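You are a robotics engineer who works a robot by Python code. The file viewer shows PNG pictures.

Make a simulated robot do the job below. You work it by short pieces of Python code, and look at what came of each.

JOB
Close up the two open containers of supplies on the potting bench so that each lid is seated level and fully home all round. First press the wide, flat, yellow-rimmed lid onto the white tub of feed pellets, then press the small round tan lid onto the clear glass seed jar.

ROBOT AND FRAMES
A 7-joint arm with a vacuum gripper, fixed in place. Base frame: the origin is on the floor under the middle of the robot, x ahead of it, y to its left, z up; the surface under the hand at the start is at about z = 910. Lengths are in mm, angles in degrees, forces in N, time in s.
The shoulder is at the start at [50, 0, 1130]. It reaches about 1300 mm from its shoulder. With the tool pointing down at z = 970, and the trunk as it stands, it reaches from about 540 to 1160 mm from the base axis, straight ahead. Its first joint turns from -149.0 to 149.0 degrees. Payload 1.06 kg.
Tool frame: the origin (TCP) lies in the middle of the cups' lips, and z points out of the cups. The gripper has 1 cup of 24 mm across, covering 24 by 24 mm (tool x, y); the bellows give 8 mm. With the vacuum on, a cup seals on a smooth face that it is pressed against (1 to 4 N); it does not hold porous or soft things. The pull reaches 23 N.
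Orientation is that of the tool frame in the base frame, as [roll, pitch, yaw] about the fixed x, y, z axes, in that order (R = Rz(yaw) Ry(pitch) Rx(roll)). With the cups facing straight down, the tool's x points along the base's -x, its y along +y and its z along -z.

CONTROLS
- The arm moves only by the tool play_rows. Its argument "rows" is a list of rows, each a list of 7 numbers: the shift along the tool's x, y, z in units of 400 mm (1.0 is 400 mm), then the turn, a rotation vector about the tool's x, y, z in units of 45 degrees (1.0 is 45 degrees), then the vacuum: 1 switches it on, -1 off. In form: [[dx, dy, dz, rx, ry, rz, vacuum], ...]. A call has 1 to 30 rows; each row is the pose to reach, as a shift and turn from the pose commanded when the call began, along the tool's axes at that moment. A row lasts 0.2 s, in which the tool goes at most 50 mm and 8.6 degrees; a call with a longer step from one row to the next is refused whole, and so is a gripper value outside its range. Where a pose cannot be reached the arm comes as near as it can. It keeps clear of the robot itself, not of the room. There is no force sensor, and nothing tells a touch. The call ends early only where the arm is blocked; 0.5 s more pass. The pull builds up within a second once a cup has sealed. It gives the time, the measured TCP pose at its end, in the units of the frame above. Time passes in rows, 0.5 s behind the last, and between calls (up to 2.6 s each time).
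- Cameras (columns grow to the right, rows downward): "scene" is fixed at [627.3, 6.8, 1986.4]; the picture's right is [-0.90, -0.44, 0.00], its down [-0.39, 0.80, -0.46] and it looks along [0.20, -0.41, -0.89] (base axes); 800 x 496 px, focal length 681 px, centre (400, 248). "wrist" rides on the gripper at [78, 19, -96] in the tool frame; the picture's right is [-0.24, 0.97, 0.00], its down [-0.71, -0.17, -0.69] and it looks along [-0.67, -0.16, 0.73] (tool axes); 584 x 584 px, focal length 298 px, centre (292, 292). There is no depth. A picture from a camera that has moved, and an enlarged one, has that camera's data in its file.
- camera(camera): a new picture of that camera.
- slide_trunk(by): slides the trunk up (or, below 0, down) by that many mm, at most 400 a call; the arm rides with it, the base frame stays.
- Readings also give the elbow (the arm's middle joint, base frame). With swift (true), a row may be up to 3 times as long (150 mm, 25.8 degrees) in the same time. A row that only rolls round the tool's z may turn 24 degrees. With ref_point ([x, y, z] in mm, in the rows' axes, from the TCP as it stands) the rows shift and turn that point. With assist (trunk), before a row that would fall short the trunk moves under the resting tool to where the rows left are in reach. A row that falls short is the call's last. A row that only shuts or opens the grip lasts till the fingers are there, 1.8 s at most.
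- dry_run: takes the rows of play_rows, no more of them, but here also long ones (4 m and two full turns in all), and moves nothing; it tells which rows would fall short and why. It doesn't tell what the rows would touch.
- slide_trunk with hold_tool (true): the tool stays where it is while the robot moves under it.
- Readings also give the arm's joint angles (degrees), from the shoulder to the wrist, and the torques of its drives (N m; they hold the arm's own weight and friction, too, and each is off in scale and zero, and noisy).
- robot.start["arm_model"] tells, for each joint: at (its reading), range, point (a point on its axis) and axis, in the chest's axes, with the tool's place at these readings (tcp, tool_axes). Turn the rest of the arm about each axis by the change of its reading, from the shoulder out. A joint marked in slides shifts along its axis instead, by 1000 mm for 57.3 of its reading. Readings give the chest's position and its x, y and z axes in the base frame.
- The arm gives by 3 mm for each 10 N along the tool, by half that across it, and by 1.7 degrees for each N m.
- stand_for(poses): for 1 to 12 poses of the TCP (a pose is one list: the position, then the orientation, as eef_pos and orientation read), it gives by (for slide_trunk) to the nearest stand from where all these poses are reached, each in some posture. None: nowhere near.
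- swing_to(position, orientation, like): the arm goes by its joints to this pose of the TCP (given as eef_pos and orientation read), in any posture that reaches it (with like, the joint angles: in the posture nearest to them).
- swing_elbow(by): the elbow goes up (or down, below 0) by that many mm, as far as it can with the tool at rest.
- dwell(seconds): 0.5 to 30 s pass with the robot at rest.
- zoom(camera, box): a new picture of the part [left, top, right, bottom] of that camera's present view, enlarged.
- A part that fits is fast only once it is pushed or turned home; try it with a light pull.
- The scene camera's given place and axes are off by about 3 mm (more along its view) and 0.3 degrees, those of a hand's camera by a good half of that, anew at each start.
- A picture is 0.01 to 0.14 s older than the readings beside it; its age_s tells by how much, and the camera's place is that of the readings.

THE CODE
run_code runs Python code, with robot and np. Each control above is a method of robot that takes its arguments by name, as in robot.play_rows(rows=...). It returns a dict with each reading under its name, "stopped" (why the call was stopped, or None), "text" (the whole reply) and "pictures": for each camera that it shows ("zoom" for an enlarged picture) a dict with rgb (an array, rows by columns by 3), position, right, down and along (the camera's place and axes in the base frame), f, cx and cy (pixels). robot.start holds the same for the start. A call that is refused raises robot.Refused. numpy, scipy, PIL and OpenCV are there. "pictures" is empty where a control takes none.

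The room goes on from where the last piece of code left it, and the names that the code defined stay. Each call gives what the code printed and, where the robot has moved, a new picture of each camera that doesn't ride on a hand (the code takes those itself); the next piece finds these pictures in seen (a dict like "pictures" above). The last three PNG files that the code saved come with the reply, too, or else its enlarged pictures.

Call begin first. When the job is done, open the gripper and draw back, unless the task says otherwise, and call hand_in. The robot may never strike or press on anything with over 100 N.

Request:
begin()

```text
The code runs in /workdir/runs/start0.
t: 0.0
eef_pos: [690.5, -636.9, 1220.7]
orientation: [180.0, 0.0, -180.0]
joint angles: [44.8, 107.4, 12.6, 14.2, 0.0, -107.4, -44.8]
joint torques: [-2.01, 23.4, 14.38, 4.37, -0.2, 0.41, 0.09]
elbow: [624.2, -569.1, 1386.0]
trunk travel left (down, up): [-625.0, 85.0]
chest position: [-0.2, -0.3, 1130.0]
chest axes: [[1.0, -0.0002, 0.0], [0.0002, 1.0, 0.0001], [0.0, -0.0001, 1.0]]
at 0 s; pictures: scene
```

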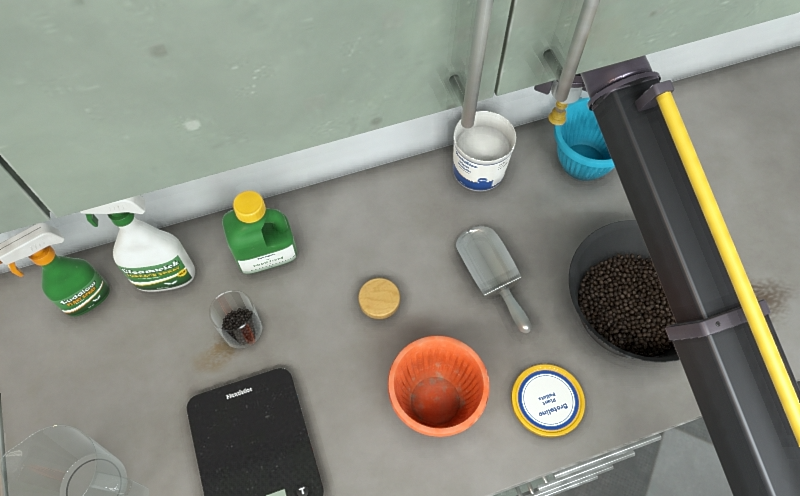

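```python
import pprint
s=robot.start
for k,v in s.items():
    if k=='pictures':
        for c,p in v.items():
            print(c,{kk:(vv if kk!='rgb' else vv.shape) for kk,vv in p.items()})
    else: print(k,v)
from PIL import Image
r=robot.camera(camera='wrist')
print(r['text'])
p=r['pictures']['wrist']; print({kk:(vv if kk!='rgb' else vv.shape) for kk,vv in p.items()})
Image.fromarray(p['rgb']).save('w0.png')
z=robot.zoom(camera='scene',box=[400,60,620,230]); Image.fromarray(z['pictures']['zoom']['rgb']).save('z0.png')
z=robot.zoom(camera='scene',box=[180,240,420,380]); Image.fromarray(z['pictures']['zoom']['rgb']).save('z1.png')
```

```text
stopped None
text t: 0.0
eef_pos: [690.5, -636.9, 1220.7]
orientation: [180.0, 0.0, -180.0]
joint angles: [44.8, 107.4, 12.6, 14.2, 0.0, -107.4, -44.8]
joint torques: [-2.01, 23.4, 14.38, 4.37, -0.2, 0.41, 0.09]
elbow: [624.2, -569.1, 1386.0]
trunk travel left (down, up): [-625.0, 85.0]
chest position: [-0.2, -0.3, 1130.0]
chest axes: [[1.0, -0.0002, 0.0], [0.0002, 1.0, 0.0001], [0.0, -0.0001, 1.0]]
t 0.0
eef_pos [690.5, -636.9, 1220.7]
orientation [180.0, 0.0, -180.0]
joint angles [44.8, 107.4, 12.6, 14.2, 0.0, -107.4, -44.8]
joint torques [-2.01, 23.4, 14.38, 4.37, -0.2, 0.41, 0.09]
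elbow [624.2, -569.1, 1386.0]
trunk travel left (down, up) [-625.0, 85.0]
chest position [-0.2, -0.3, 1130.0]
chest axes [[1.0, -0.0002, 0.0], [0.0002, 1.0, 0.0001], [0.0, -0.0001, 1.0]]
scene {'position': array([ 627.3,    6.8, 1986.4]), 'right': array([-0.8984, -0.4391,  0.    ]), 'down': array([-0.3897,  0.7973, -0.4609]), 'along': array([ 0.2024, -0.4141, -0.8875]), 'f': 681.4, 'cx': 400.0, 'cy': 248.0, 'age_s': 0.094, 'rgb': (496, 800, 3)}
wrist {'position': array([ 612.1, -618.6, 1314.6]), 'right': array([2.366e-01, 9.716e-01, 9.000e-04]), 'down': array([ 0.708 , -0.1731,  0.6847]), 'along': array([ 0.6654, -0.1613, -0.7289]), 'f': 298.3, 'cx': 292.0, 'cy': 292.0, 'age_s': 0.046, 'rgb': (584, 584, 3)}
arm_model {'at': [44.84, 107.42, 12.58, 14.16, 0.0, -107.42, -44.82], 'range': [[-147.0, 147.0], [38.0, 138.0], [0.0, 18.0], [0.0, 18.0], [-164.0, 164.0], [-115.0, 115.0], [-172.0, 172.0]], 'point': [[50.0, 0.1, -129.9], [50.0, 0.1, 0.1], [442.0, -389.8, 173.6], [622.7, -569.4, 253.6], [622.7, -569.4, 253.6], [690.4, -636.7, 283.6], [690.4, -636.7, 218.6]], 'axis': [[0.0, -0.0001, -1.0], [-0.7051, -0.7091, 0.0], [0.6766, -0.6727, 0.2995], [0.6766, -0.6727, 0.2995], [0.6766, -0.6727, 0.2995], [-0.7051, -0.7091, 0.0], [0.0, -0.0001, -1.0]], 'slides': [False, False, True, True, False, False, False], 'tcp': [690.4, -636.7, 90.6], 'tool_axes': [[-1.0, 0.0003, 0.0], [0.0003, 1.0, -0.0001], [0.0, -0.0001, -1.0]]}
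taken
{'position': array([ 612.1, -618.6, 1314.6]), 'right': array([2.366e-01, 9.716e-01, 9.000e-04]), 'down': array([ 0.708 , -0.1731,  0.6847]), 'along': array([ 0.6654, -0.1613, -0.7289]), 'f': 298.3, 'cx': 292.0, 'cy': 292.0, 'age_s': 0.046, 'rgb': (584, 584, 3)}
at 0 s; pictures: w0.png, z0.png, z1.png
```

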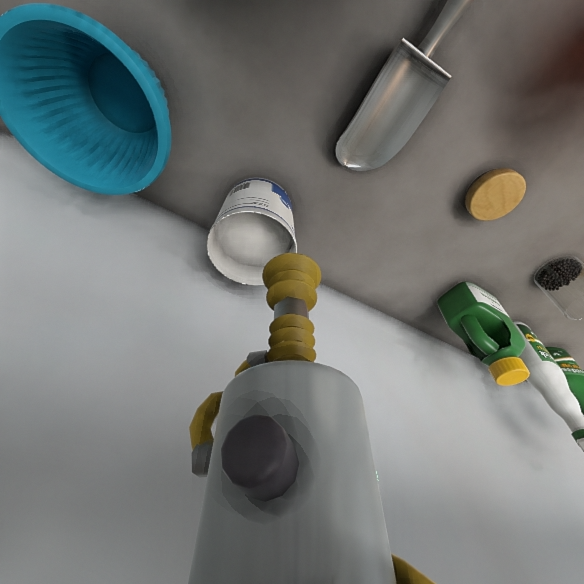

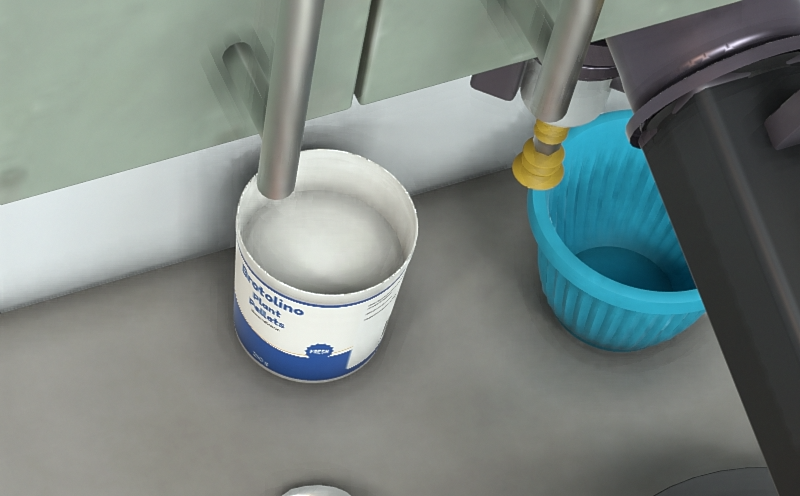

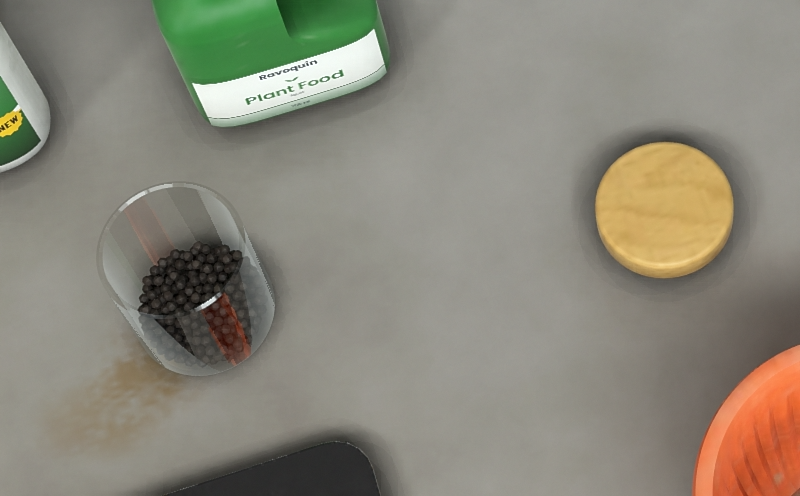

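```python
from scipy.spatial.transform import Rotation as Rot
import cv2
def ray(p,u,v):
    d=np.array(p['along'])+np.array(p['right'])*(u-p['cx'])/p['f']+np.array(p['down'])*(v-p['cy'])/p['f']
    return np.array(p['position'],float),d/np.linalg.norm(d)
def atz(p,u,v,z):
    o,d=ray(p,u,v); return o+d*(z-o[2])/d[2]
def proj(p,X):
    X=np.atleast_2d(X)-np.array(p['position'])
    a=X@np.array(p['along'])
    return np.stack([p['cx']+p['f']*(X@np.array(p['right']))/a,p['cy']+p['f']*(X@np.array(p['down']))/a],-1)
def tri(obs):
    A=np.zeros((3,3));b=np.zeros(3)
    for p,u,v in obs:
        o,d=ray(p,u,v);M=np.eye(3)-np.outer(d,d);A+=M;b+=M@o
    X=np.linalg.solve(A,b)
    return X,[float(np.linalg.norm(np.cross(X-ray(*o)[0],ray(*o)[1]))) for o in obs]
np.set_printoptions(precision=2,suppress=True,linewidth=160)
S0=robot.start['pictures']['scene'];W0=p
print('tub rim',tri([(S0,490,121),(W0,252,246)]))
print('tub rim',tri([(S0,485,135),(W0,252,246)]))
print('tan',tri([(S0,379,297),(W0,497,196)]))
print('scoop tip',tri([(S0,474,227),(W0,348,167)]))
for n,(u,v,z) in dict(ylid=(549,400,920),tan=(379,297,925),jarbase=(241,333,910),jarrim=(231,314,990),orange=(439,385,1010),tubbase=(479,171,910),bowl=(640,290,1000),blue=(595,135,1010),wall1=(0,290,910),wall2=(300,190,910),wall3=(780,52,910),edge1=(500,490,910),edge2=(700,418,910)).items():
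    print(n,atz(S0,u,v,z))
print(proj(S0,[690.5,-636.9,1220.7]))
for z in (1350,1400,1450,1500):
    print(z,atz(S0,50,216,z),atz(S0,497,95,z),atz(S0,468,126,z),atz(S0,558,100,z))
```

```text
tub rim (array([ 803.78, -719.14, 1030.78]), [13.978575644034725, 13.97857564403481])
tub rim (array([ 813.55, -721.4 ,  999.13]), [3.453960528322375, 3.4539605283220025])
tan (array([ 859.25, -388.24,  925.55]), [0.9462724724040831, 0.946272472404225])
scoop tip (array([ 769.16, -582.86,  927.86]), [0.2523519657717889, 0.2523519657719038])
ylid [ 540.1  -350.99  920.  ]
tan [ 860.26 -388.91  925.  ]
jarbase [1041.26 -234.89  910.  ]
jarrim [1041.48 -236.88  990.  ]
orange [ 699.65 -271.06 1010.  ]
tubbase [ 810.62 -708.43  910.  ]
bowl [ 478.62 -552.81 1000.  ]
blue [ 639.25 -802.16 1010.  ]
wall1 [1456.73 -119.18  910.  ]
wall2 [1093.53 -523.01  910.  ]
wall3 [  361.35 -1259.79   910.  ]
edge1 [ 557.82 -193.26  910.  ]
edge2 [ 315.53 -431.83  910.  ]
[[560.5  116.58]]
1350 [1128.69 -159.31 1350.  ] [ 758.81 -525.39 1350.  ] [ 771.59 -468.08 1350.  ] [ 690.93 -550.15 1350.  ]
1400 [1089.29 -146.26 1400.  ] [ 748.48 -483.58 1400.  ] [ 760.26 -430.77 1400.  ] [ 685.93 -506.39 1400.  ]
1450 [1049.9  -133.21 1450.  ] [ 738.14 -441.77 1450.  ] [ 748.92 -393.46 1450.  ] [ 680.93 -462.63 1450.  ]
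1500 [1010.51 -120.16 1500.  ] [ 727.81 -399.95 1500.  ] [ 737.58 -356.15 1500.  ] [ 675.93 -418.88 1500.  ]
at 0 s; pictures: none, as the robot has not moved
```

```python
for uv in [(5,135),(150,203),(335,289),(440,335)]:
    X=atz(W0,*uv,910); print(X, X[:2]@[0.7071,-0.7071])
def zoom(cam,box,name=None):
    r=robot.zoom(camera=cam,box=[float(b) for b in box]); q=r['pictures']['zoom']
    if name: Image.fromarray(q['rgb']).save(name)
    return q
q=zoom('scene',[480,350,640,450],'a.png');print({k:(v if k!='rgb' else v.shape) for k,v in q.items()})
q=zoom('wrist',[180,160,340,320],'b.png');print({k:(v if k!='rgb' else v.shape) for k,v in q.items()})
q=zoom('scene',[500,20,720,160],'c.png')
```

```text
[ 636.27 -991.6   910.  ] 1151.0682103542076
[ 760.11 -866.56  910.  ] 1150.2183561243035
[ 992.9  -629.33  910.  ] 1147.0774311263367
[1180.59 -428.56  910.  ] 1137.826571018754
{'position': array([ 627.3,    6.8, 1986.4]), 'right': array([-0.9 , -0.44,  0.  ]), 'down': array([-0.39,  0.8 , -0.46]), 'along': array([ 0.2 , -0.41, -0.89]), 'f': 3379.6, 'cx': -393.6, 'cy': -505.9, 'age_s': 0.094, 'rgb': (496, 800, 3)}
{'position': array([ 612.1, -618.6, 1314.6]), 'right': array([0.24, 0.97, 0.  ]), 'down': array([ 0.71, -0.17,  0.68]), 'along': array([ 0.67, -0.16, -0.73]), 'f': 1088.7, 'cx': 408.8, 'cy': 481.8, 'age_s': 0.046, 'rgb': (584, 584, 3)}
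at 0 s; pictures: a.png, b.png, c.png
```

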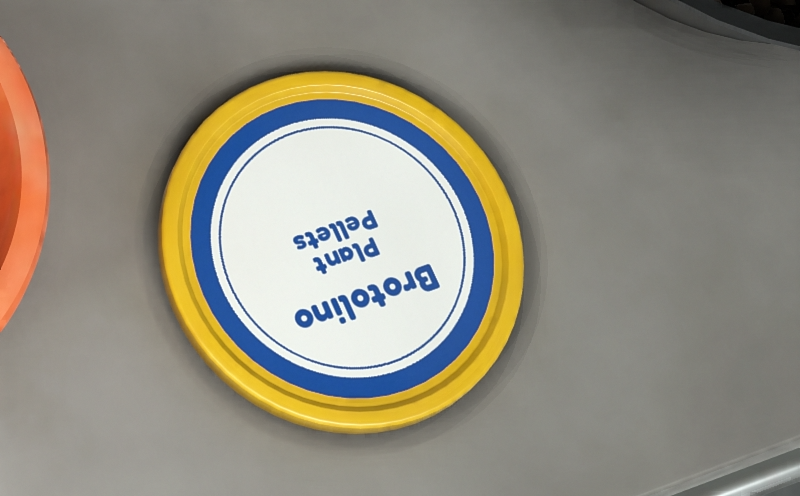

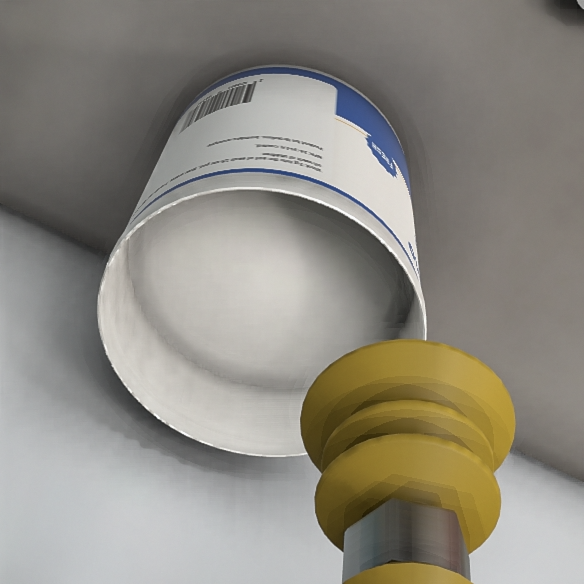

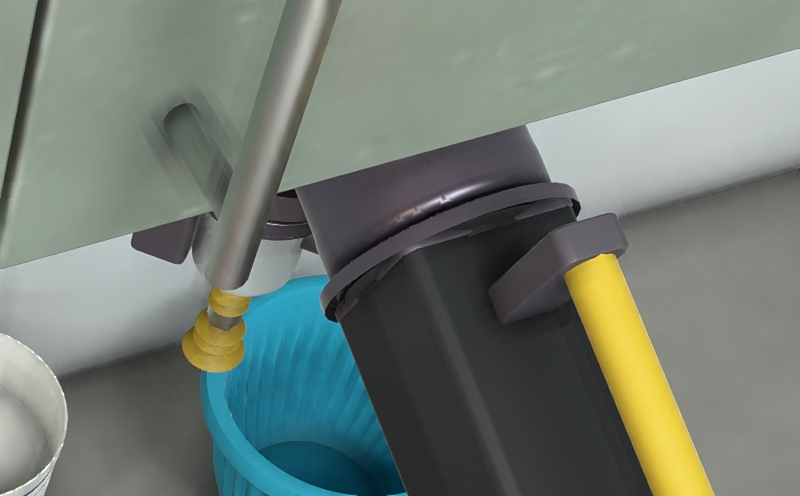

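```python
def Rd(psi): return Rot.from_euler('z',psi,degrees=True).as_matrix()@np.diag([-1.,1,-1])
def Rof(r): return Rot.from_euler('xyz',r['orientation'],degrees=True).as_matrix()
st={'p':np.array(s['eef_pos'],float),'R':Rd(0),'vac':-1,'last':s}
def mkrows(wps,step=30,astep=7,vac=None):
    v=st['vac'] if vac is None else vac
    p0,R0=st['p'],st['R'];rows=[];poses=[];pa,Ra=p0,R0
    for pb,Rb in wps:
        pb=np.array(pb,float)
        rv=Rot.from_matrix(Ra.T@Rb).as_rotvec()
        n=int(max(1,np.ceil(np.linalg.norm(pb-pa)/step-1e-6),np.ceil(np.degrees(np.linalg.norm(rv))/astep-1e-6)))
        for i in range(1,n+1):
            pp=pa+(pb-pa)*i/n;RR=Ra@Rot.from_rotvec(rv*i/n).as_matrix()
            rows.append([float(x) for x in np.r_[R0.T@(pp-p0)/400,np.degrees(Rot.from_matrix(R0.T@RR).as_rotvec())/45,v]])
            poses.append((pp,RR))
        pa,Ra=pb,Rb
    return rows,poses
def show(r):
    print('t',r['t'],'pos',r['eef_pos'],'ori',r['orientation'],'err',np.array(r['eef_pos'])-st['p'],'stopped',r['stopped'])
    print('   q',r['joint angles'],'tau',r['joint torques'],'chest',r['chest position'][2])
def go(p,psi=None,R=None,step=30,astep=7,vac=None,quiet=False):
    if R is None: R=st['R'] if psi is None else Rd(psi)
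    if vac is not None: st['vac']=vac
    while True:
        rows,poses=mkrows([(p,R)],step,astep)
        n=min(len(rows),30 if np.max(np.abs(np.array(rows)[:30,3:6]))<3.5 else 20)
        r=robot.play_rows(rows=rows[:n]); st['last']=r
        st['p'],st['R']=poses[n-1]
        if r['stopped']:
            print(r['text']); st['p']=np.array(r['eef_pos'],float); st['R']=Rof(r); raise RuntimeError('stopped')
        if n==len(rows): break
    if not quiet: show(r)
    return r
def dry(p,psi=None,R=None):
    if R is None: R=st['R'] if psi is None else Rd(psi)
    rows,_=mkrows([(p,R)],100,20); print(robot.dry_run(rows=rows)['text'])
def cam(c,name=None):
    q=robot.camera(camera=c)['pictures'][c]
    if name: Image.fromarray(q['rgb']).save(name)
    return q
dry([640,-420,1150],0)
r=go([640,-420,1150],0)
print(r['text'])
W1=cam('wrist','a.png')
```

```text
every row is in reach
t 2.1 pos [641.8, -419.7, 1149.3] ori [-179.9, 0.0, -180.0] err [ 1.8  0.3 -0.7] stopped None
   q [35.3, 106.4, 7.2, 8.7, -0.1, -106.3, -35.3] tau [-2.07, 18.74, 13.45, 4.57, -0.15, 0.31, 0.02] chest 1130.0
t: 2.1
eef_pos: [641.8, -419.7, 1149.3]
orientation: [-179.9, 0.0, -180.0]
joint angles: [35.3, 106.4, 7.2, 8.7, -0.1, -106.3, -35.3]
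joint torques: [-2.07, 18.74, 13.45, 4.57, -0.15, 0.31, 0.02]
elbow: [563.6, -366.8, 1315.0]
joints allow a turn about the tool's z of: [200.0, -130.0]
trunk travel left (down, up): [-625.0, 85.0]
chest position: [-0.1, -0.4, 1130.0]
chest axes: [[1.0, 0.0, -0.0001], [0.0, 1.0, 0.0002], [0.0001, -0.0002, 1.0]]
at 2 s; pictures: scene, a.png
```

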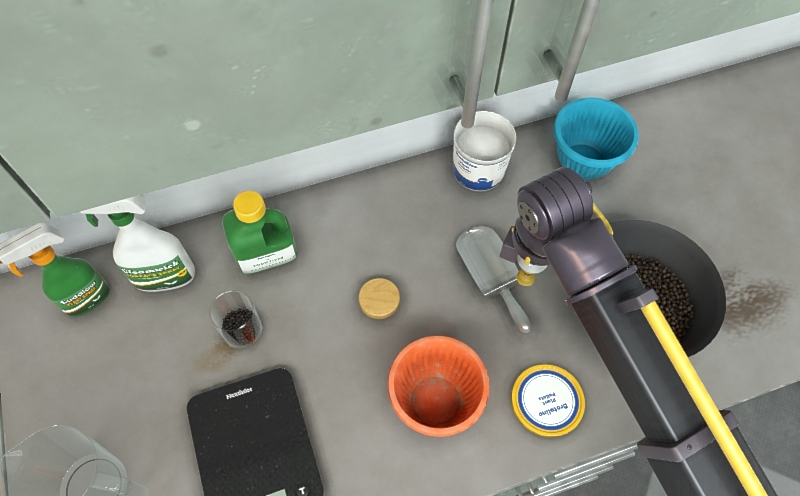

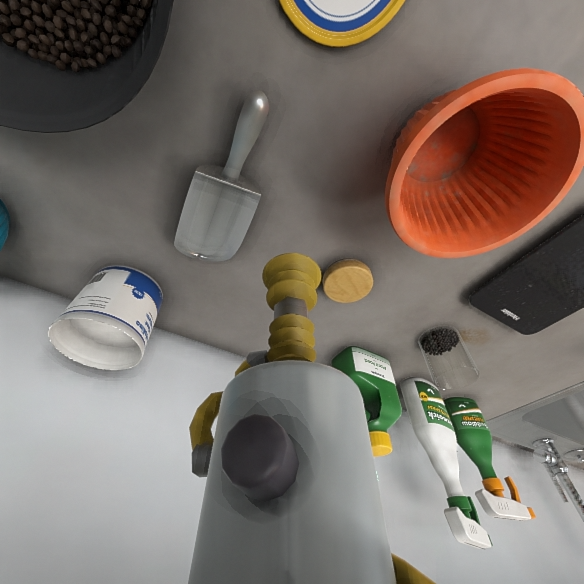

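```python
zoom('scene',[470,150,650,310],'a.png')
Zt_s=zoom('scene',[420,105,553,195],'b.png')
Zt_w1=zoom('wrist',[40,250,175,385],'c.png')
```

```text
at 2 s; pictures: a.png, b.png, c.png
```

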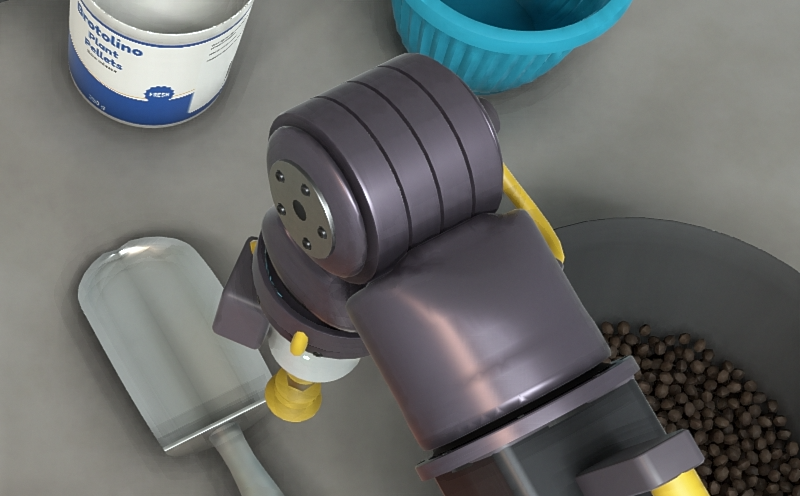

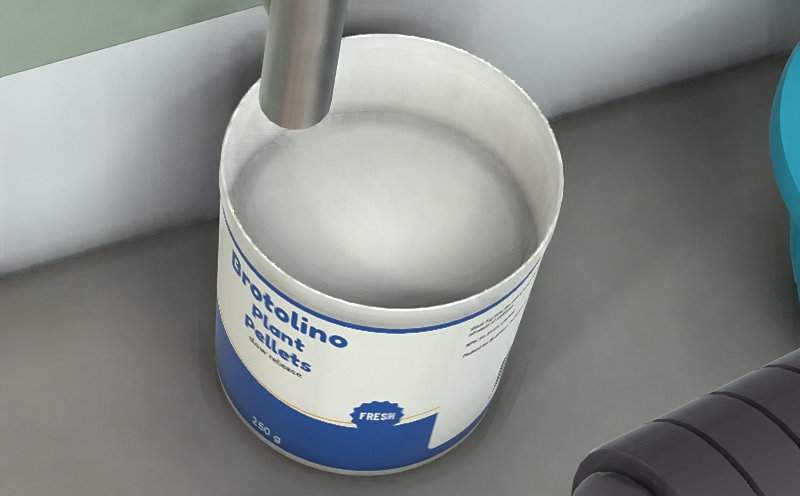

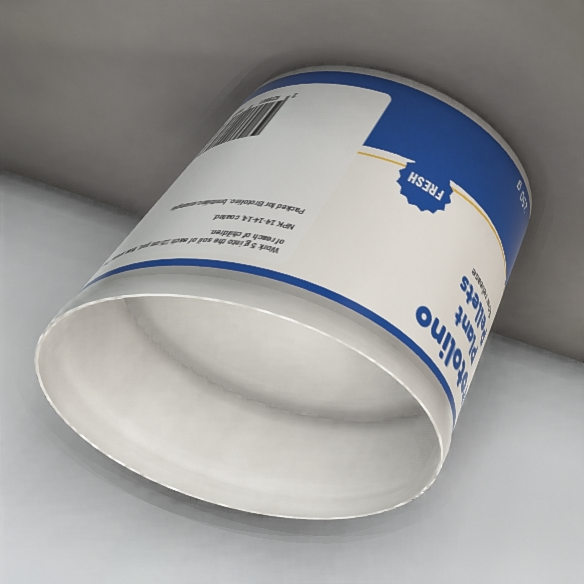

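```python
views={}
def snap(key,X,rad,name=None):
    full=cam('wrist')
    th=np.linspace(0,2*np.pi,36)
    uv=proj(full,np.c_[X[0]+rad*np.cos(th),X[1]+rad*np.sin(th),np.full(36,X[2])])
    c=(uv.max(0)+uv.min(0))/2;h=max((uv.max(0)-uv.min(0)).max()/2,49);h=min(h,291)
    c=np.clip(c,h,584-h)
    q=zoom('wrist',[round(c[0]-h),round(c[1]-h),round(c[0]+h),round(c[1]+h)],name)
    q['tcp']=np.array(st['last']['eef_pos'],float);q['R']=Rof(st['last']);q['cmd']=(st['p'].copy(),st['R'].copy());q['full']=full
    views.setdefault(key,[]).append(q);return q
def sheet(ims,name,cols=3,size=None):
    ims=[i if size is None else cv2.resize(i,size,interpolation=cv2.INTER_AREA) for i in ims]
    while len(ims)%cols: ims.append(np.zeros_like(ims[0]))
    Image.fromarray(np.vstack([np.hstack(ims[i:i+cols]) for i in range(0,len(ims),cols)])).save(name)
YL=np.array([540,-351,920.])
sc=[]
go([540,-351,1150],0)
for psi,z in [(0,1070),(60,1070),(120,1070),(-60,1070),(-120,1070),(-180,1070)]:
    go([540,-351,z],psi) if psi!=-60 else (go([540,-351,z],30,quiet=True),go([540,-351,z],psi))
    robot.dwell(seconds=0.5)
    st['last']=robot.dwell(seconds=0.5); show(st['last'])
    snap('yl',YL,70)
    c=proj(S0,[540,-351,z+80])[0]
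    sc.append(zoom('scene',[c[0]-80,c[1]-70,c[0]+80,c[1]+50])['rgb'])
sheet([q['rgb'] for q in views['yl']],'a.png',3,(450,450))
sheet(sc,'b.png',3,(480,360))
```

```text
t 3.6 pos [539.8, -349.4, 1150.4] ori [180.0, 0.0, -180.0] err [-0.2  1.6  0.4] stopped None
   q [35.5, 109.6, 3.8, 5.2, 0.0, -109.5, -35.5] tau [-2.3, 14.98, 15.24, 5.33, -0.23, 0.22, 0.05] chest 1130.0
t 4.7 pos [539.4, -351.3, 1069.8] ori [180.0, 0.0, -180.0] err [-0.6 -0.3 -0.2] stopped None
   q [35.6, 102.5, 3.2, 4.6, 0.0, -102.5, -35.5] tau [-2.31, 15.61, 12.02, 2.88, -0.24, 0.36, 0.03] chest 1130.1
t 5.7 pos [539.4, -351.3, 1069.4] ori [180.0, 0.0, -180.0] err [-0.6 -0.3 -0.6] stopped None
   q [35.6, 102.5, 3.2, 4.6, 0.0, -102.5, -35.5] tau [-2.65, 15.4, 10.97, 2.36, -0.17, 0.36, 0.12] chest 1130.0
t 7.9 pos [538.8, -350.5, 1068.2] ori [179.8, -0.1, -119.7] err [-1.2  0.5 -1.8] stopped None
   q [35.7, 102.4, 3.2, 4.6, 0.0, -102.5, -95.9] tau [-2.44, 15.75, 10.82, 2.89, -0.15, 0.32, -0.02] chest 1130.0
t 8.9 pos [538.9, -350.4, 1068.2] ori [179.9, 0.0, -119.9] err [-1.1  0.6 -1.8] stopped None
   q [35.7, 102.4, 3.2, 4.6, 0.0, -102.4, -95.7] tau [-2.1, 16.22, 11.55, 2.65, -0.19, 0.43, 0.1] chest 1130.0
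t 11.0 pos [539.1, -350.6, 1068.5] ori [179.8, 0.0, -60.0] err [-0.9  0.4 -1.5] stopped None
   q [35.6, 102.4, 3.3, 4.6, -0.1, -102.5, -155.7] tau [-1.82, 15.32, 11.84, 1.65, -0.25, 0.34, 0.02] chest 1130.0
t 12.0 pos [539.1, -350.6, 1068.5] ori [179.8, 0.0, -60.1] err [-0.9  0.4 -1.5] stopped None
   q [35.6, 102.4, 3.3, 4.6, -0.1, -102.5, -155.5] tau [-2.48, 14.81, 11.1, 2.57, -0.22, 0.41, 0.08] chest 1130.0
t 17.9 pos [540.3, -351.3, 1069.6] ori [-179.9, 0.0, 120.1] err [ 0.3 -0.3 -0.4] stopped None
   q [35.6, 102.4, 3.4, 4.5, -0.1, -102.5, 24.3] tau [-2.48, 15.73, 11.52, 2.24, -0.23, 0.38, 0.05] chest 1130.0
t 18.9 pos [540.4, -351.4, 1069.5] ori [-180.0, -0.1, 120.2] err [ 0.4 -0.4 -0.5] stopped None
   q [35.6, 102.4, 3.4, 4.5, -0.1, -102.4, 24.1] tau [-2.53, 15.51, 11.02, 2.62, -0.09, 0.38, 0.15] chest 1130.0
t 21.0 pos [539.9, -350.2, 1068.4] ori [-179.7, 0.0, 60.0] err [-0.1  0.8 -1.6] stopped None
   q [35.6, 102.4, 3.4, 4.5, -0.1, -102.6, 84.4] tau [-2.23, 15.09, 12.06, 3.25, -0.18, 0.4, 0.11] chest 1130.0
t 22.0 pos [539.9, -350.2, 1068.4] ori [-179.7, 0.0, 60.1] err [-0.1  0.8 -1.6] stopped None
   q [35.6, 102.4, 3.4, 4.5, -0.1, -102.6, 84.3] tau [-2.86, 15.54, 11.24, 1.71, -0.16, 0.36, -0.02] chest 1130.0
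t 24.1 pos [540.2, -350.5, 1068.7] ori [179.9, 0.1, 0.1] err [ 0.2  0.5 -1.3] stopped None
   q [35.6, 102.4, 3.4, 4.4, -0.1, -102.4, 144.4] tau [-2.54, 15.14, 10.79, 1.98, -0.15, 0.43, 0.03] chest 1130.0
t 25.1 pos [540.2, -350.5, 1068.7] ori [179.8, 0.1, 0.2] err [ 0.2  0.5 -1.3] stopped None
   q [35.6, 102.4, 3.4, 4.4, -0.1, -102.4, 144.2] tau [-2.56, 15.11, 11.82, 2.25, -0.19, 0.33, 0.0] chest 1130.0
at 25 s; pictures: scene, a.png, b.png
```

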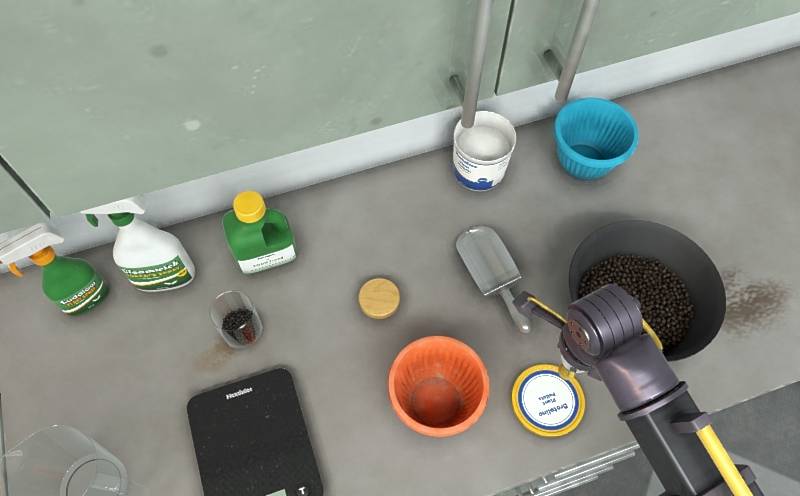

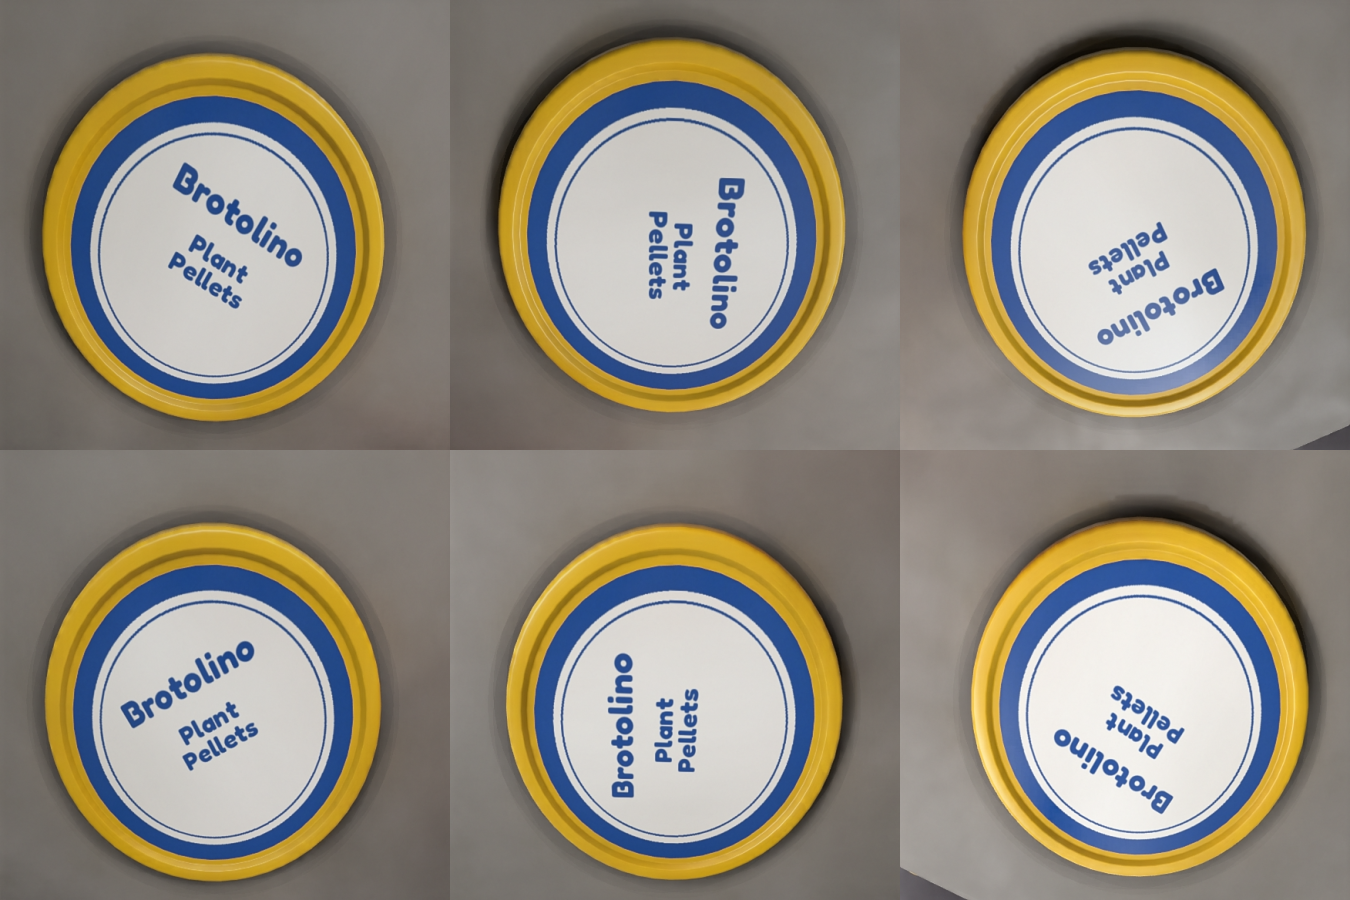

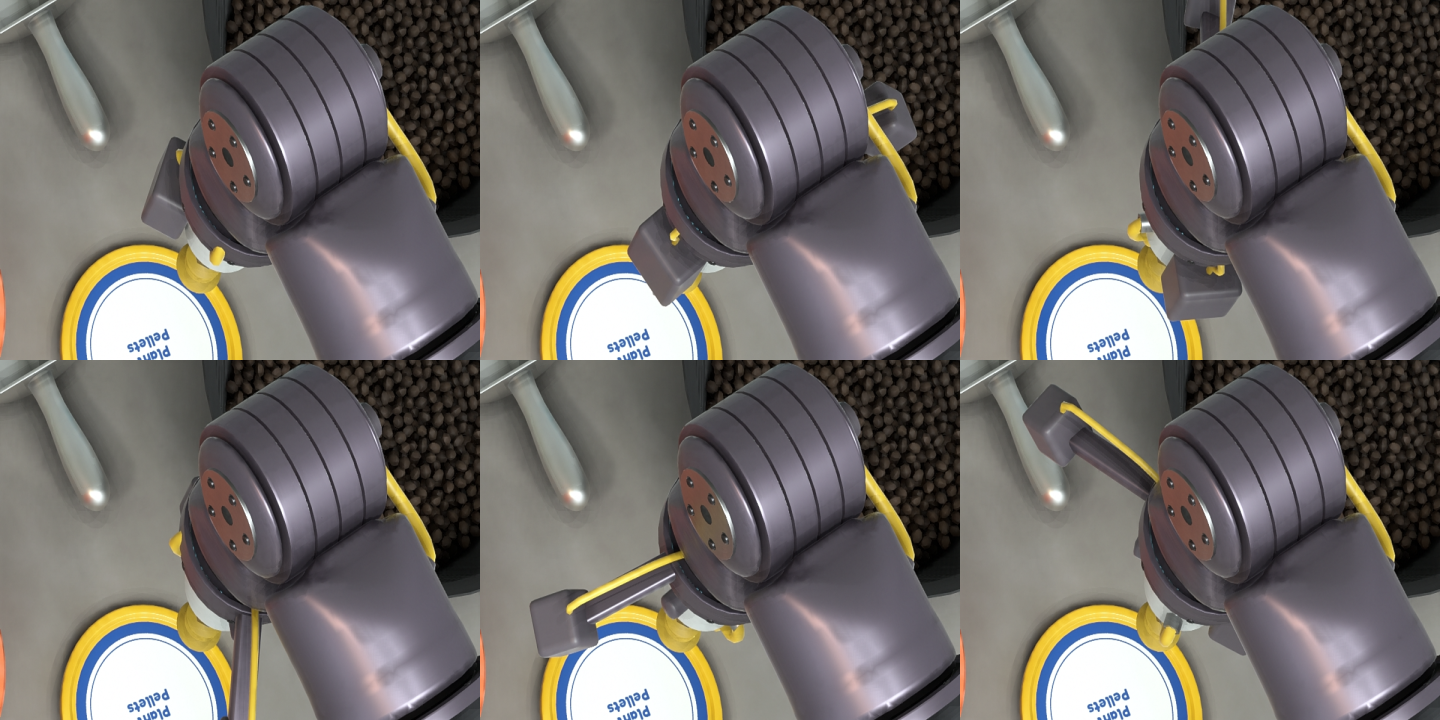

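```python
def settle(t=0.5):
    st['last']=robot.dwell(seconds=t); return st['last']
for (x,y,z,psi) in [(540,-351,1000,-150),(540,-351,1000,-90),(540,-351,1000,-30),(470,-330,1060,-30),(520,-270,1130,-30),(540,-351,1160,-30),(500,-420,1100,-30)]:
    if (x,y)==(520,-270): go([470,-330,1130],quiet=True)
    go([x,y,z],psi,quiet=True); show(settle()); snap('yl',YL,70)
sheet([q['rgb'] for q in views['yl'][6:]],'a.png',4,(350,350))
from scipy.ndimage import map_coordinates, gaussian_filter
from scipy.optimize import least_squares
def circ(c,r,th): return np.c_[c[0]+r*np.cos(th),c[1]+r*np.sin(th),np.full(len(th),c[2])]
def edges(q,c,r,feat,w=2.5,n=120,sign=1,minv=0,th=None):
    # search radially (mm) for strongest signed gradient of feat image
    th=np.linspace(0,2*np.pi,n,endpoint=False) if th is None else th
    rs=np.linspace(r-w,r+w,101);out=[]
    for t in th:
        P=np.c_[c[0]+rs*np.cos(t),c[1]+rs*np.sin(t),np.full(len(rs),c[2])]
        uv=proj(q,P)
        if uv.min()<2 or uv[:,0].max()>feat.shape[1]-3 or uv[:,1].max()>feat.shape[0]-3: continue
        v=map_coordinates(feat,[uv[:,1]-0.5,uv[:,0]-0.5],order=3,prefilter=False)
        g=np.gradient(v)*sign if sign!=0 else v
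        i=np.argmax(g)
        if i<3 or i>97 or g[i]<minv: continue
        out.append(uv[i])
    return np.array(out)
def blue_contours(q):
    im=q['rgb'].astype(float)
    m=((im[...,2]-im[...,0])>25).astype(np.uint8)
    n,lab,stt,_=cv2.connectedComponentsWithStats(m)
    k=1+np.argmax(stt[1:,4]); m=(lab==k).astype(np.uint8)
    cs,h=cv2.findContours(m,cv2.RETR_CCOMP,cv2.CHAIN_APPROX_NONE)
    cs=sorted(cs,key=cv2.contourArea,reverse=True)
    return [c[:,0,:]+0.5 for c in cs[:2]]
def fitc(P):
    A=np.c_[2*P[:,:2],np.ones(len(P))];b=(P[:,:2]**2).sum(1);x=np.linalg.lstsq(A,b,rcond=None)[0]
    r=np.sqrt(x[2]+x[0]**2+x[1]**2);return x[0],x[1],r,np.std(np.linalg.norm(P[:,:2]-x[:2],axis=1))
def back(q,uv,z):
    d=np.array(q['along'])+np.outer((uv[:,0]-q['cx'])/q['f'],q['right'])+np.outer((uv[:,1]-q['cy'])/q['f'],q['down'])
    o=np.array(q['position']);return o+d*((z-o[2])/d[:,2])[:,None]
for q in views['yl']:
    cs=blue_contours(q)
    print([np.round(fitc(back(q,c,918)),2) for c in cs])
```

```text
t 27.0 pos [540.0, -351.8, 999.4] ori [-180.0, 0.1, 29.9] err [ 0.  -0.8 -0.6] stopped None
   q [35.6, 95.9, 3.1, 4.1, -0.2, -96.0, 114.5] tau [-1.91, 15.6, 7.19, -0.49, -0.22, 0.36, 0.06] chest 1130.0
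t 29.7 pos [539.5, -351.3, 999.5] ori [-179.9, 0.2, 90.0] err [-0.5 -0.3 -0.5] stopped None
   q [35.6, 95.9, 3.1, 4.1, -0.1, -95.9, 54.3] tau [-1.75, 15.71, 6.54, -0.71, -0.23, 0.39, 0.11] chest 1130.0
t 32.4 pos [540.6, -350.2, 999.5] ori [-180.0, 0.1, 149.9] err [ 0.6  0.8 -0.5] stopped None
   q [35.6, 96.0, 3.1, 4.0, 0.0, -95.9, -5.5] tau [-2.19, 15.8, 7.29, -0.45, -0.2, 0.34, 0.11] chest 1130.0
t 34.1 pos [467.8, -330.2, 1059.0] ori [-180.0, 0.1, 149.8] err [-2.2 -0.2 -1. ] stopped None
   q [38.3, 102.9, 1.4, 2.3, 0.0, -102.8, -8.1] tau [-2.4, 13.6, 11.55, 2.43, -0.21, 0.36, 0.0] chest 1130.0
t 36.9 pos [519.0, -270.6, 1130.8] ori [-180.0, 0.1, 149.8] err [-1.  -0.6  0.8] stopped None
   q [30.0, 109.6, 2.3, 3.2, 0.0, -109.5, 0.2] tau [-2.13, 13.73, 15.67, 4.88, -0.16, 0.23, -0.02] chest 1130.0
t 38.4 pos [540.1, -353.7, 1159.6] ori [-180.0, 0.1, 149.8] err [ 0.1 -2.7 -0.4] stopped None
   q [35.8, 110.3, 4.3, 5.1, 0.0, -110.2, -5.7] tau [-2.6, 15.78, 16.65, 5.17, -0.23, 0.28, 0.17] chest 1130.0
t 40.2 pos [500.8, -420.5, 1099.4] ori [-180.0, 0.1, 149.8] err [ 0.8 -0.5 -0.6] stopped None
   q [43.0, 104.7, 4.1, 4.9, 0.0, -104.7, -12.9] tau [-2.28, 15.86, 12.97, 3.42, -0.28, 0.41, 0.02] chest 1130.0
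[array([ 538.62, -354.89,   47.96,    0.08]), array([ 538.74, -354.92,   41.82,    0.07])]
[array([ 538.22, -354.84,   47.82,    0.08]), array([ 538.3 , -354.73,   41.71,    0.08])]
[array([ 537.32, -353.43,   47.8 ,    0.08]), array([ 537.27, -353.26,   41.72,    0.07])]
[array([ 537.43, -356.51,   48.21,    0.08]), array([ 537.46, -356.64,   42.05,    0.07])]
[array([ 536.84, -353.84,   47.8 ,    0.08]), array([ 536.77, -353.94,   41.68,    0.08])]
[array([ 536.19, -355.05,   47.87,    0.08]), array([ 536.07, -355.01,   41.73,    0.07])]
[array([ 537.64, -354.62,   47.49,    0.92]), array([ 537.01, -354.82,   41.65,    0.08])]
[array([ 537.55, -354.22,   47.34,    0.84]), array([ 537.43, -354.84,   41.52,    0.08])]
[array([ 538.06, -354.13,   47.58,    0.23]), array([ 538.26, -354.32,   41.54,    0.07])]
[array([ 537.13, -354.85,   44.96,    3.04])]
[array([ 536.86, -354.49,   47.96,    0.08]), array([ 536.92, -354.58,   41.78,    0.08])]
[array([ 539.3 , -354.52,   47.99,    0.08]), array([ 539.37, -354.59,   41.84,    0.08])]
[array([ 537.82, -354.89,   47.86,    0.09]), array([ 537.91, -354.96,   41.74,    0.08])]
at 40 s; pictures: scene, a.png
```

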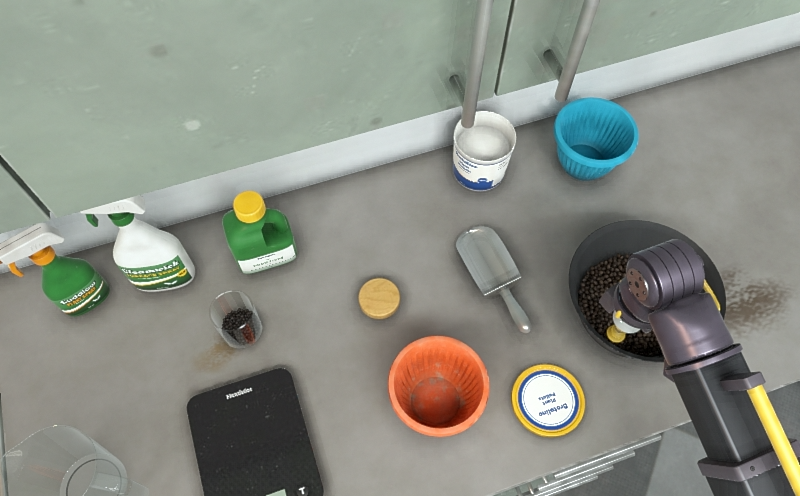

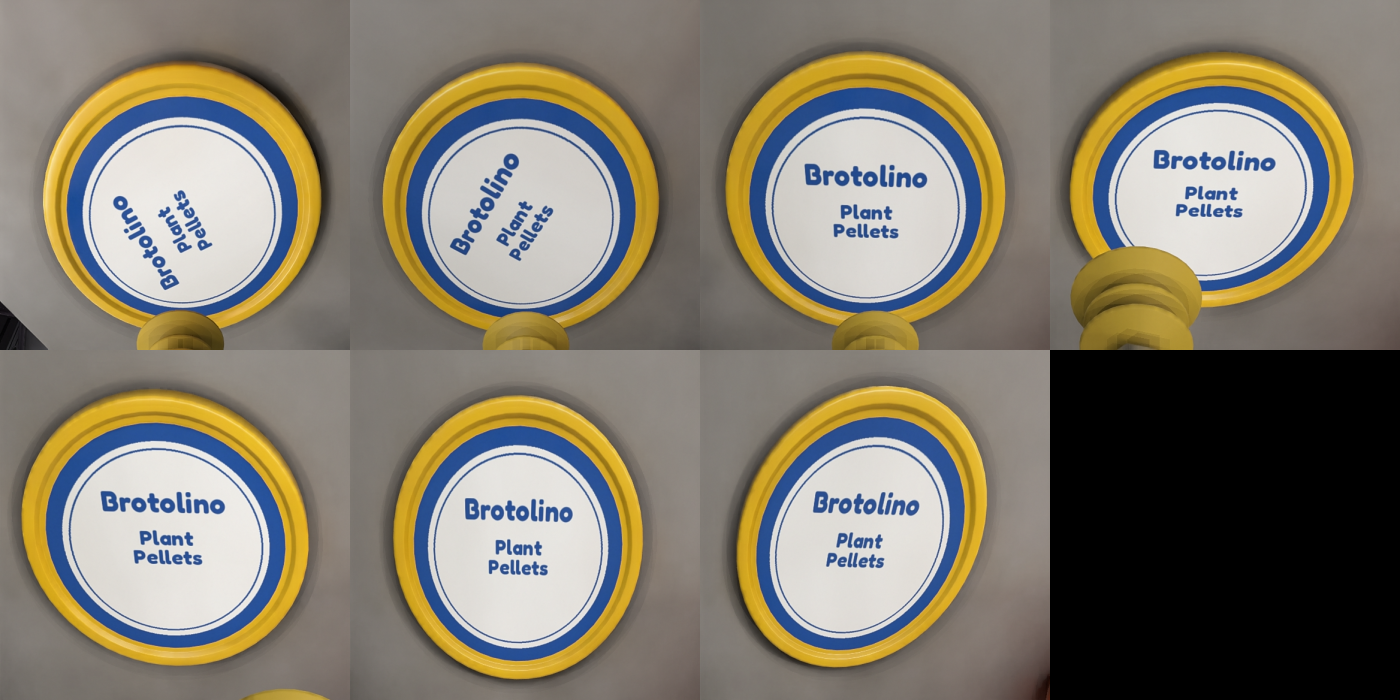

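```python
def camM(q): return np.c_[q['right'],q['down'],q['along']]
# nominal mount
ts=[q['R'].T@(np.array(q['position'])-q['tcp']) for q in views['yl']]
Ms=Rot.from_matrix([q['R'].T@camM(q) for q in views['yl']])
tn=np.mean(ts,0);Mn=Ms.mean().as_matrix();print(tn,np.std(ts,0));print(Mn, np.degrees((Ms*Ms.mean().inv()).magnitude()))
def mkcam(q,dm,eps=np.zeros(6),use='meas'):
    if use=='meas':
        R=camM(q)@Mn.T; p=np.array(q['position'])-R@tn
    else: p,R=q['cmd']
    R=Rot.from_rotvec(np.radians(eps[3:])).as_matrix()@R;p=p+eps[:3]
    M=R@Rot.from_rotvec(np.radians(dm[3:])).as_matrix()@Mn
    return dict(position=p+R@(tn+dm[:3]),right=M[:,0],down=M[:,1],along=M[:,2],f=q['f'],cx=q['cx'],cy=q['cy'],rgb=q['rgb'])
obs=[]
for i,q in enumerate(views['yl']):
    cs=blue_contours(q)
    if len(cs)<2: continue
    o=[]
    for c,r0 in zip(cs,(47.8,41.7)):
        P=back(q,c,918);f=fitc(P)
        for _ in range(3):
            k=np.abs(np.linalg.norm(P[:,:2]-f[:2],axis=1)-f[2])<max(0.3,1.5*f[3]);f=fitc(P[k])
        c=c[k];o.append(c[::max(1,len(c)//50)])
    obs.append((q,o))
def res(x,use,sp=0.5,sa=0.1):
    dm=x[:6];c=x[6:9];rr=x[9:11];out=[dm[:3]/1.8,dm[3:]/0.2]
    for i,(q,o) in enumerate(obs):
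        e=x[11+6*i:17+6*i];cq=mkcam(q,dm,e,use);out+= [e[:3]/sp,e[3:]/sa]
        for uv,r in zip(o,rr): out.append((np.linalg.norm(back(cq,uv,c[2])[:,:2]-c[:2],axis=1)-r)/0.15)
    return np.concatenate(out)
for use in ('meas','cmd'):
    x0=np.r_[np.zeros(6),537.6,-354.7,918,47.8,41.7,np.zeros(6*len(obs))]
    f=least_squares(res,x0,args=(use,));C=np.linalg.inv(f.jac.T@f.jac)
    print(use,f.cost,f.x[:11],np.sqrt(np.diag(C))[:11]);print(f.x[11:].reshape(-1,6).std(0))
    if use=='meas': dm=f.x[:6].copy()
Zc=zoom('wrist',[242,232,342,332],'a.png')
```

```text
[ 78.17  19.3  -95.74] [0.76 1.01 0.69]
[[-0.24 -0.71 -0.67]
 [ 0.97 -0.17 -0.16]
 [ 0.   -0.68  0.73]] [0.07 0.08 0.06 0.26 0.07 0.09 0.16 0.23 0.05 0.14 0.07 0.08 0.09]
meas 247.2347683424572 [   1.52   -0.09   -0.01   -0.05   -0.08   -0.11  537.49 -354.4   916.99   48.12   41.95] [0.32 0.34 1.8  0.05 0.05 0.16 0.17 0.17 1.91 0.12 0.11]
[0.39 0.45 0.58 0.06 0.05 0.01]
cmd 246.4590993086607 [   1.82    0.41    0.1    -0.02   -0.16    0.02  537.59 -353.36  917.61   48.15   41.97] [0.32 0.34 1.8  0.05 0.05 0.16 0.17 0.17 1.91 0.12 0.11]
[0.3  0.55 0.4  0.06 0.05 0.  ]
at 40 s; pictures: a.png
```

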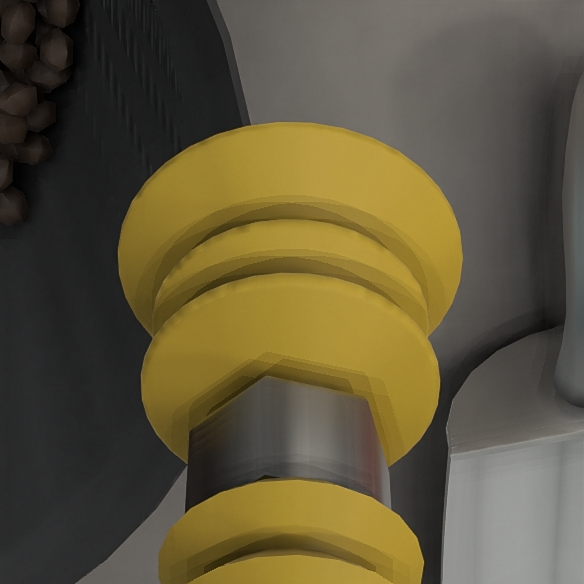

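```python
im=Zc['rgb'].astype(float);m=((im[...,0]-im[...,2])>55).astype(np.uint8)
c=max(cv2.findContours(m,cv2.RETR_EXTERNAL,cv2.CHAIN_APPROX_NONE)[0],key=cv2.contourArea)[:,0,:]+0.5
cup=c[c[:,1]<300][::6]
def toolcam(q,dm):
    M=Rot.from_rotvec(np.radians(dm[3:])).as_matrix()@Mn
    return dict(position=tn+dm[:3],right=M[:,0],down=M[:,1],along=M[:,2],f=q['f'],cx=q['cx'],cy=q['cy'],rgb=q['rgb'])
for z in (0,-0.5,-1,-2): print(z,np.round(fitc(back(toolcam(Zc,dm),cup,z)),2),np.round(fitc(back(toolcam(Zc,np.zeros(6)),cup,z)),2))
def mkcam(q,dm,eps=np.zeros(6),use='avg'):
    R1=camM(q)@Mn.T; p1=np.array(q['position'])-q['R']@tn
    if use=='meas': p,R=(p1+q['tcp'])/2,Rot.from_matrix([R1,q['R']]).mean().as_matrix()
    elif use=='cam': p,R=p1,R1
    elif use=='eef': p,R=q['tcp'],q['R']
    elif use=='cmd': p,R=q['cmd']
    else: p,R=(p1+q['tcp']+q['cmd'][0])/3,Rot.from_matrix([R1,q['R'],q['cmd'][1]]).mean().as_matrix()
    R=Rot.from_rotvec(np.radians(eps[3:])).as_matrix()@R;p=p+eps[:3]
    M=R@Rot.from_rotvec(np.radians(dm[3:])).as_matrix()@Mn
    return dict(position=p+R@(tn+dm[:3]),right=M[:,0],down=M[:,1],along=M[:,2],f=q['f'],cx=q['cx'],cy=q['cy'],rgb=q['rgb'])
def res2(x,use):
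    P=back(toolcam(Zc,x[:6]),cup,-0.5)
    return np.r_[res(x,use),(np.linalg.norm(P[:,:2],axis=1)-12)/1.0]
for use in ('cam','eef','meas','cmd','avg'):
    f=least_squares(res2,x0,args=(use,));C=np.linalg.inv(f.jac.T@f.jac)
    print(use,round(f.cost,1),f.x[:11]);print('   ',f.x[11:].reshape(-1,6).std(0))
dm=f.x[:6].copy();YL=f.x[6:9].copy()
print(np.round(fitc(back(toolcam(Zc,dm),cup,-0.5)),2))
for q in views['yl']: print(q['tcp']-q['cmd'][0], np.array(q['position'])-q['R']@tn-q['cmd'][0])
```

```text
0 [ 0.41  0.19 12.36  0.04] [-0.87  0.07 12.35  0.04]
-0.5 [ 0.82  0.29 12.3   0.04] [-0.45  0.17 12.28  0.04]
-1 [ 1.24  0.39 12.23  0.04] [-0.04  0.27 12.22  0.04]
-2 [ 2.07  0.59 12.1   0.04] [ 0.79  0.47 12.09  0.04]
cam 248.1 [   1.24   -0.23   -1.22   -0.05   -0.07   -0.11  537.46 -354.44  918.65   48.03   41.86]
    [0.4  0.42 0.54 0.05 0.05 0.01]
eef 256.3 [   1.7    -0.37   -1.82   -0.07   -0.06   -0.27  537.24 -353.52  918.84   48.09   41.92]
    [0.49 0.44 0.64 0.04 0.04 0.01]
meas 244.3 [   1.47   -0.3    -1.52   -0.06   -0.07   -0.19  537.35 -353.98  918.74   48.06   41.89]
    [0.37 0.34 0.48 0.03 0.04 0.01]
cmd 252.5 [   1.57    0.09   -1.46   -0.05   -0.15    0.01  537.54 -353.4   919.65   48.05   41.88]
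    [0.36 0.58 0.44 0.06 0.05 0.  ]
avg 240.6 [   1.5    -0.17   -1.5    -0.06   -0.1    -0.12  537.41 -353.79  919.04   48.06   41.89]
    [0.31 0.32 0.39 0.02 0.03 0.01]
[-0.48 -0.05 12.49  0.04]
[-0.6 -0.3 -0.6] [0.37 0.1  0.56]
[-1.1  0.6 -1.8] [-0.54 -1.37 -1.57]
[-0.9  0.4 -1.5] [-0.32 -0.58 -1.3 ]
[ 0.4 -0.4 -0.5] [-0.45 -1.03  0.83]
[-0.1  0.8 -1.6] [-0.14  0.3  -1.43]
[ 0.2  0.5 -1.3] [ 0.19 -1.9  -0.97]
[ 0.  -0.8 -0.6] [ 1.17 -1.32 -0.8 ]
[-0.5 -0.3 -0.5] [ 0.13 -1.31 -0.93]
[ 0.6  0.8 -0.5] [-0.01  0.01 -0.7 ]
[-2.2 -0.2 -1. ] [-2.1  -1.09 -1.4 ]
[-1.  -0.6  0.8] [-0.4  -1.49 -0.5 ]
[ 0.1 -2.7 -0.4] [ 0.4  -2.09 -0.4 ]
[ 0.8 -0.5 -0.6] [-0.   -0.79 -1.5 ]
at 40 s; pictures: none, as the robot has not moved
```

```python
dm=np.array([1.5,-0.17,-1.0,-0.06,-0.1,-0.12])
TB=np.array([812,-719,1003.])
go([640,-540,1120],-31,quiet=True)
for (x,y,z,psi) in [(740,-650,1120,-31),(785,-690,1100,-31),(785,-690,1100,25),(785,-690,1100,-90),(820,-655,1110,-90),(750,-725,1130,25),(785,-690,1150,-31),(785,-690,1075,-31)]:
    go([x,y,z],psi,quiet=True); show(settle()); snap('tub',TB,68)
sheet([q['rgb'] for q in views['tub']],'a.png',4,(400,400))
Image.fromarray(views['tub'][-1]['full']['rgb']).save('b.png')
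```

```text
t 44.1 pos [738.7, -652.8, 1120.5] ori [180.0, -0.1, 148.8] err [-1.3 -2.8  0.5] stopped None
   q [43.4, 100.9, 13.6, 14.3, 0.0, -101.0, -12.3] tau [-2.09, 25.49, 10.47, 1.78, -0.26, 0.39, 0.05] chest 1130.0
t 45.7 pos [784.4, -688.8, 1099.3] ori [180.0, -0.1, 148.8] err [-0.6  1.2 -0.7] stopped None
   q [43.2, 99.2, 15.1, 15.8, 0.0, -99.3, -12.0] tau [-2.45, 26.55, 9.22, 1.32, -0.18, 0.37, 0.07] chest 1130.0
t 48.2 pos [785.0, -690.4, 1100.3] ori [180.0, -0.1, -155.1] err [ 0.  -0.4  0.3] stopped None
   q [43.2, 99.2, 15.2, 15.9, 0.0, -99.3, -68.1] tau [-2.86, 26.69, 9.02, 1.13, -0.28, 0.33, 0.13] chest 1130.0
t 52.4 pos [784.7, -690.3, 1100.3] ori [-180.0, -0.2, 90.1] err [-0.3 -0.3  0.3] stopped None
   q [43.2, 99.2, 15.2, 15.8, 0.1, -99.3, 46.8] tau [-2.01, 26.57, 9.38, 1.25, -0.12, 0.36, 0.03] chest 1130.0
t 53.7 pos [821.6, -654.4, 1108.4] ori [-179.9, -0.2, 90.1] err [ 1.6  0.6 -1.6] stopped None
   q [40.4, 99.7, 15.3, 16.0, 0.1, -99.8, 49.6] tau [-1.99, 25.95, 10.12, 0.96, -0.22, 0.35, 0.02] chest 1130.0
t 58.1 pos [749.8, -724.5, 1129.3] ori [179.9, 0.2, -155.0] err [-0.2  0.5 -0.7] stopped None
   q [46.0, 100.9, 15.3, 15.9, 0.1, -100.8, -71.0] tau [-2.06, 26.57, 10.9, 1.64, -0.26, 0.35, 0.13] chest 1130.0
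t 60.7 pos [785.0, -689.0, 1149.7] ori [-179.8, 0.1, 148.9] err [ 0.   1.  -0.3] stopped None
   q [43.2, 101.9, 15.5, 16.0, -0.1, -101.8, -12.1] tau [-2.61, 26.78, 11.31, 1.91, -0.23, 0.37, 0.0] chest 1130.0
t 62.3 pos [782.5, -688.0, 1073.2] ori [-179.7, 0.1, 149.0] err [-2.5  2.  -1.8] stopped None
   q [43.1, 97.8, 15.0, 15.6, -0.1, -97.6, -12.1] tau [-2.39, 26.49, 8.15, 0.35, -0.23, 0.46, 0.02] chest 1130.0
at 62 s; pictures: scene, a.png, b.png
```

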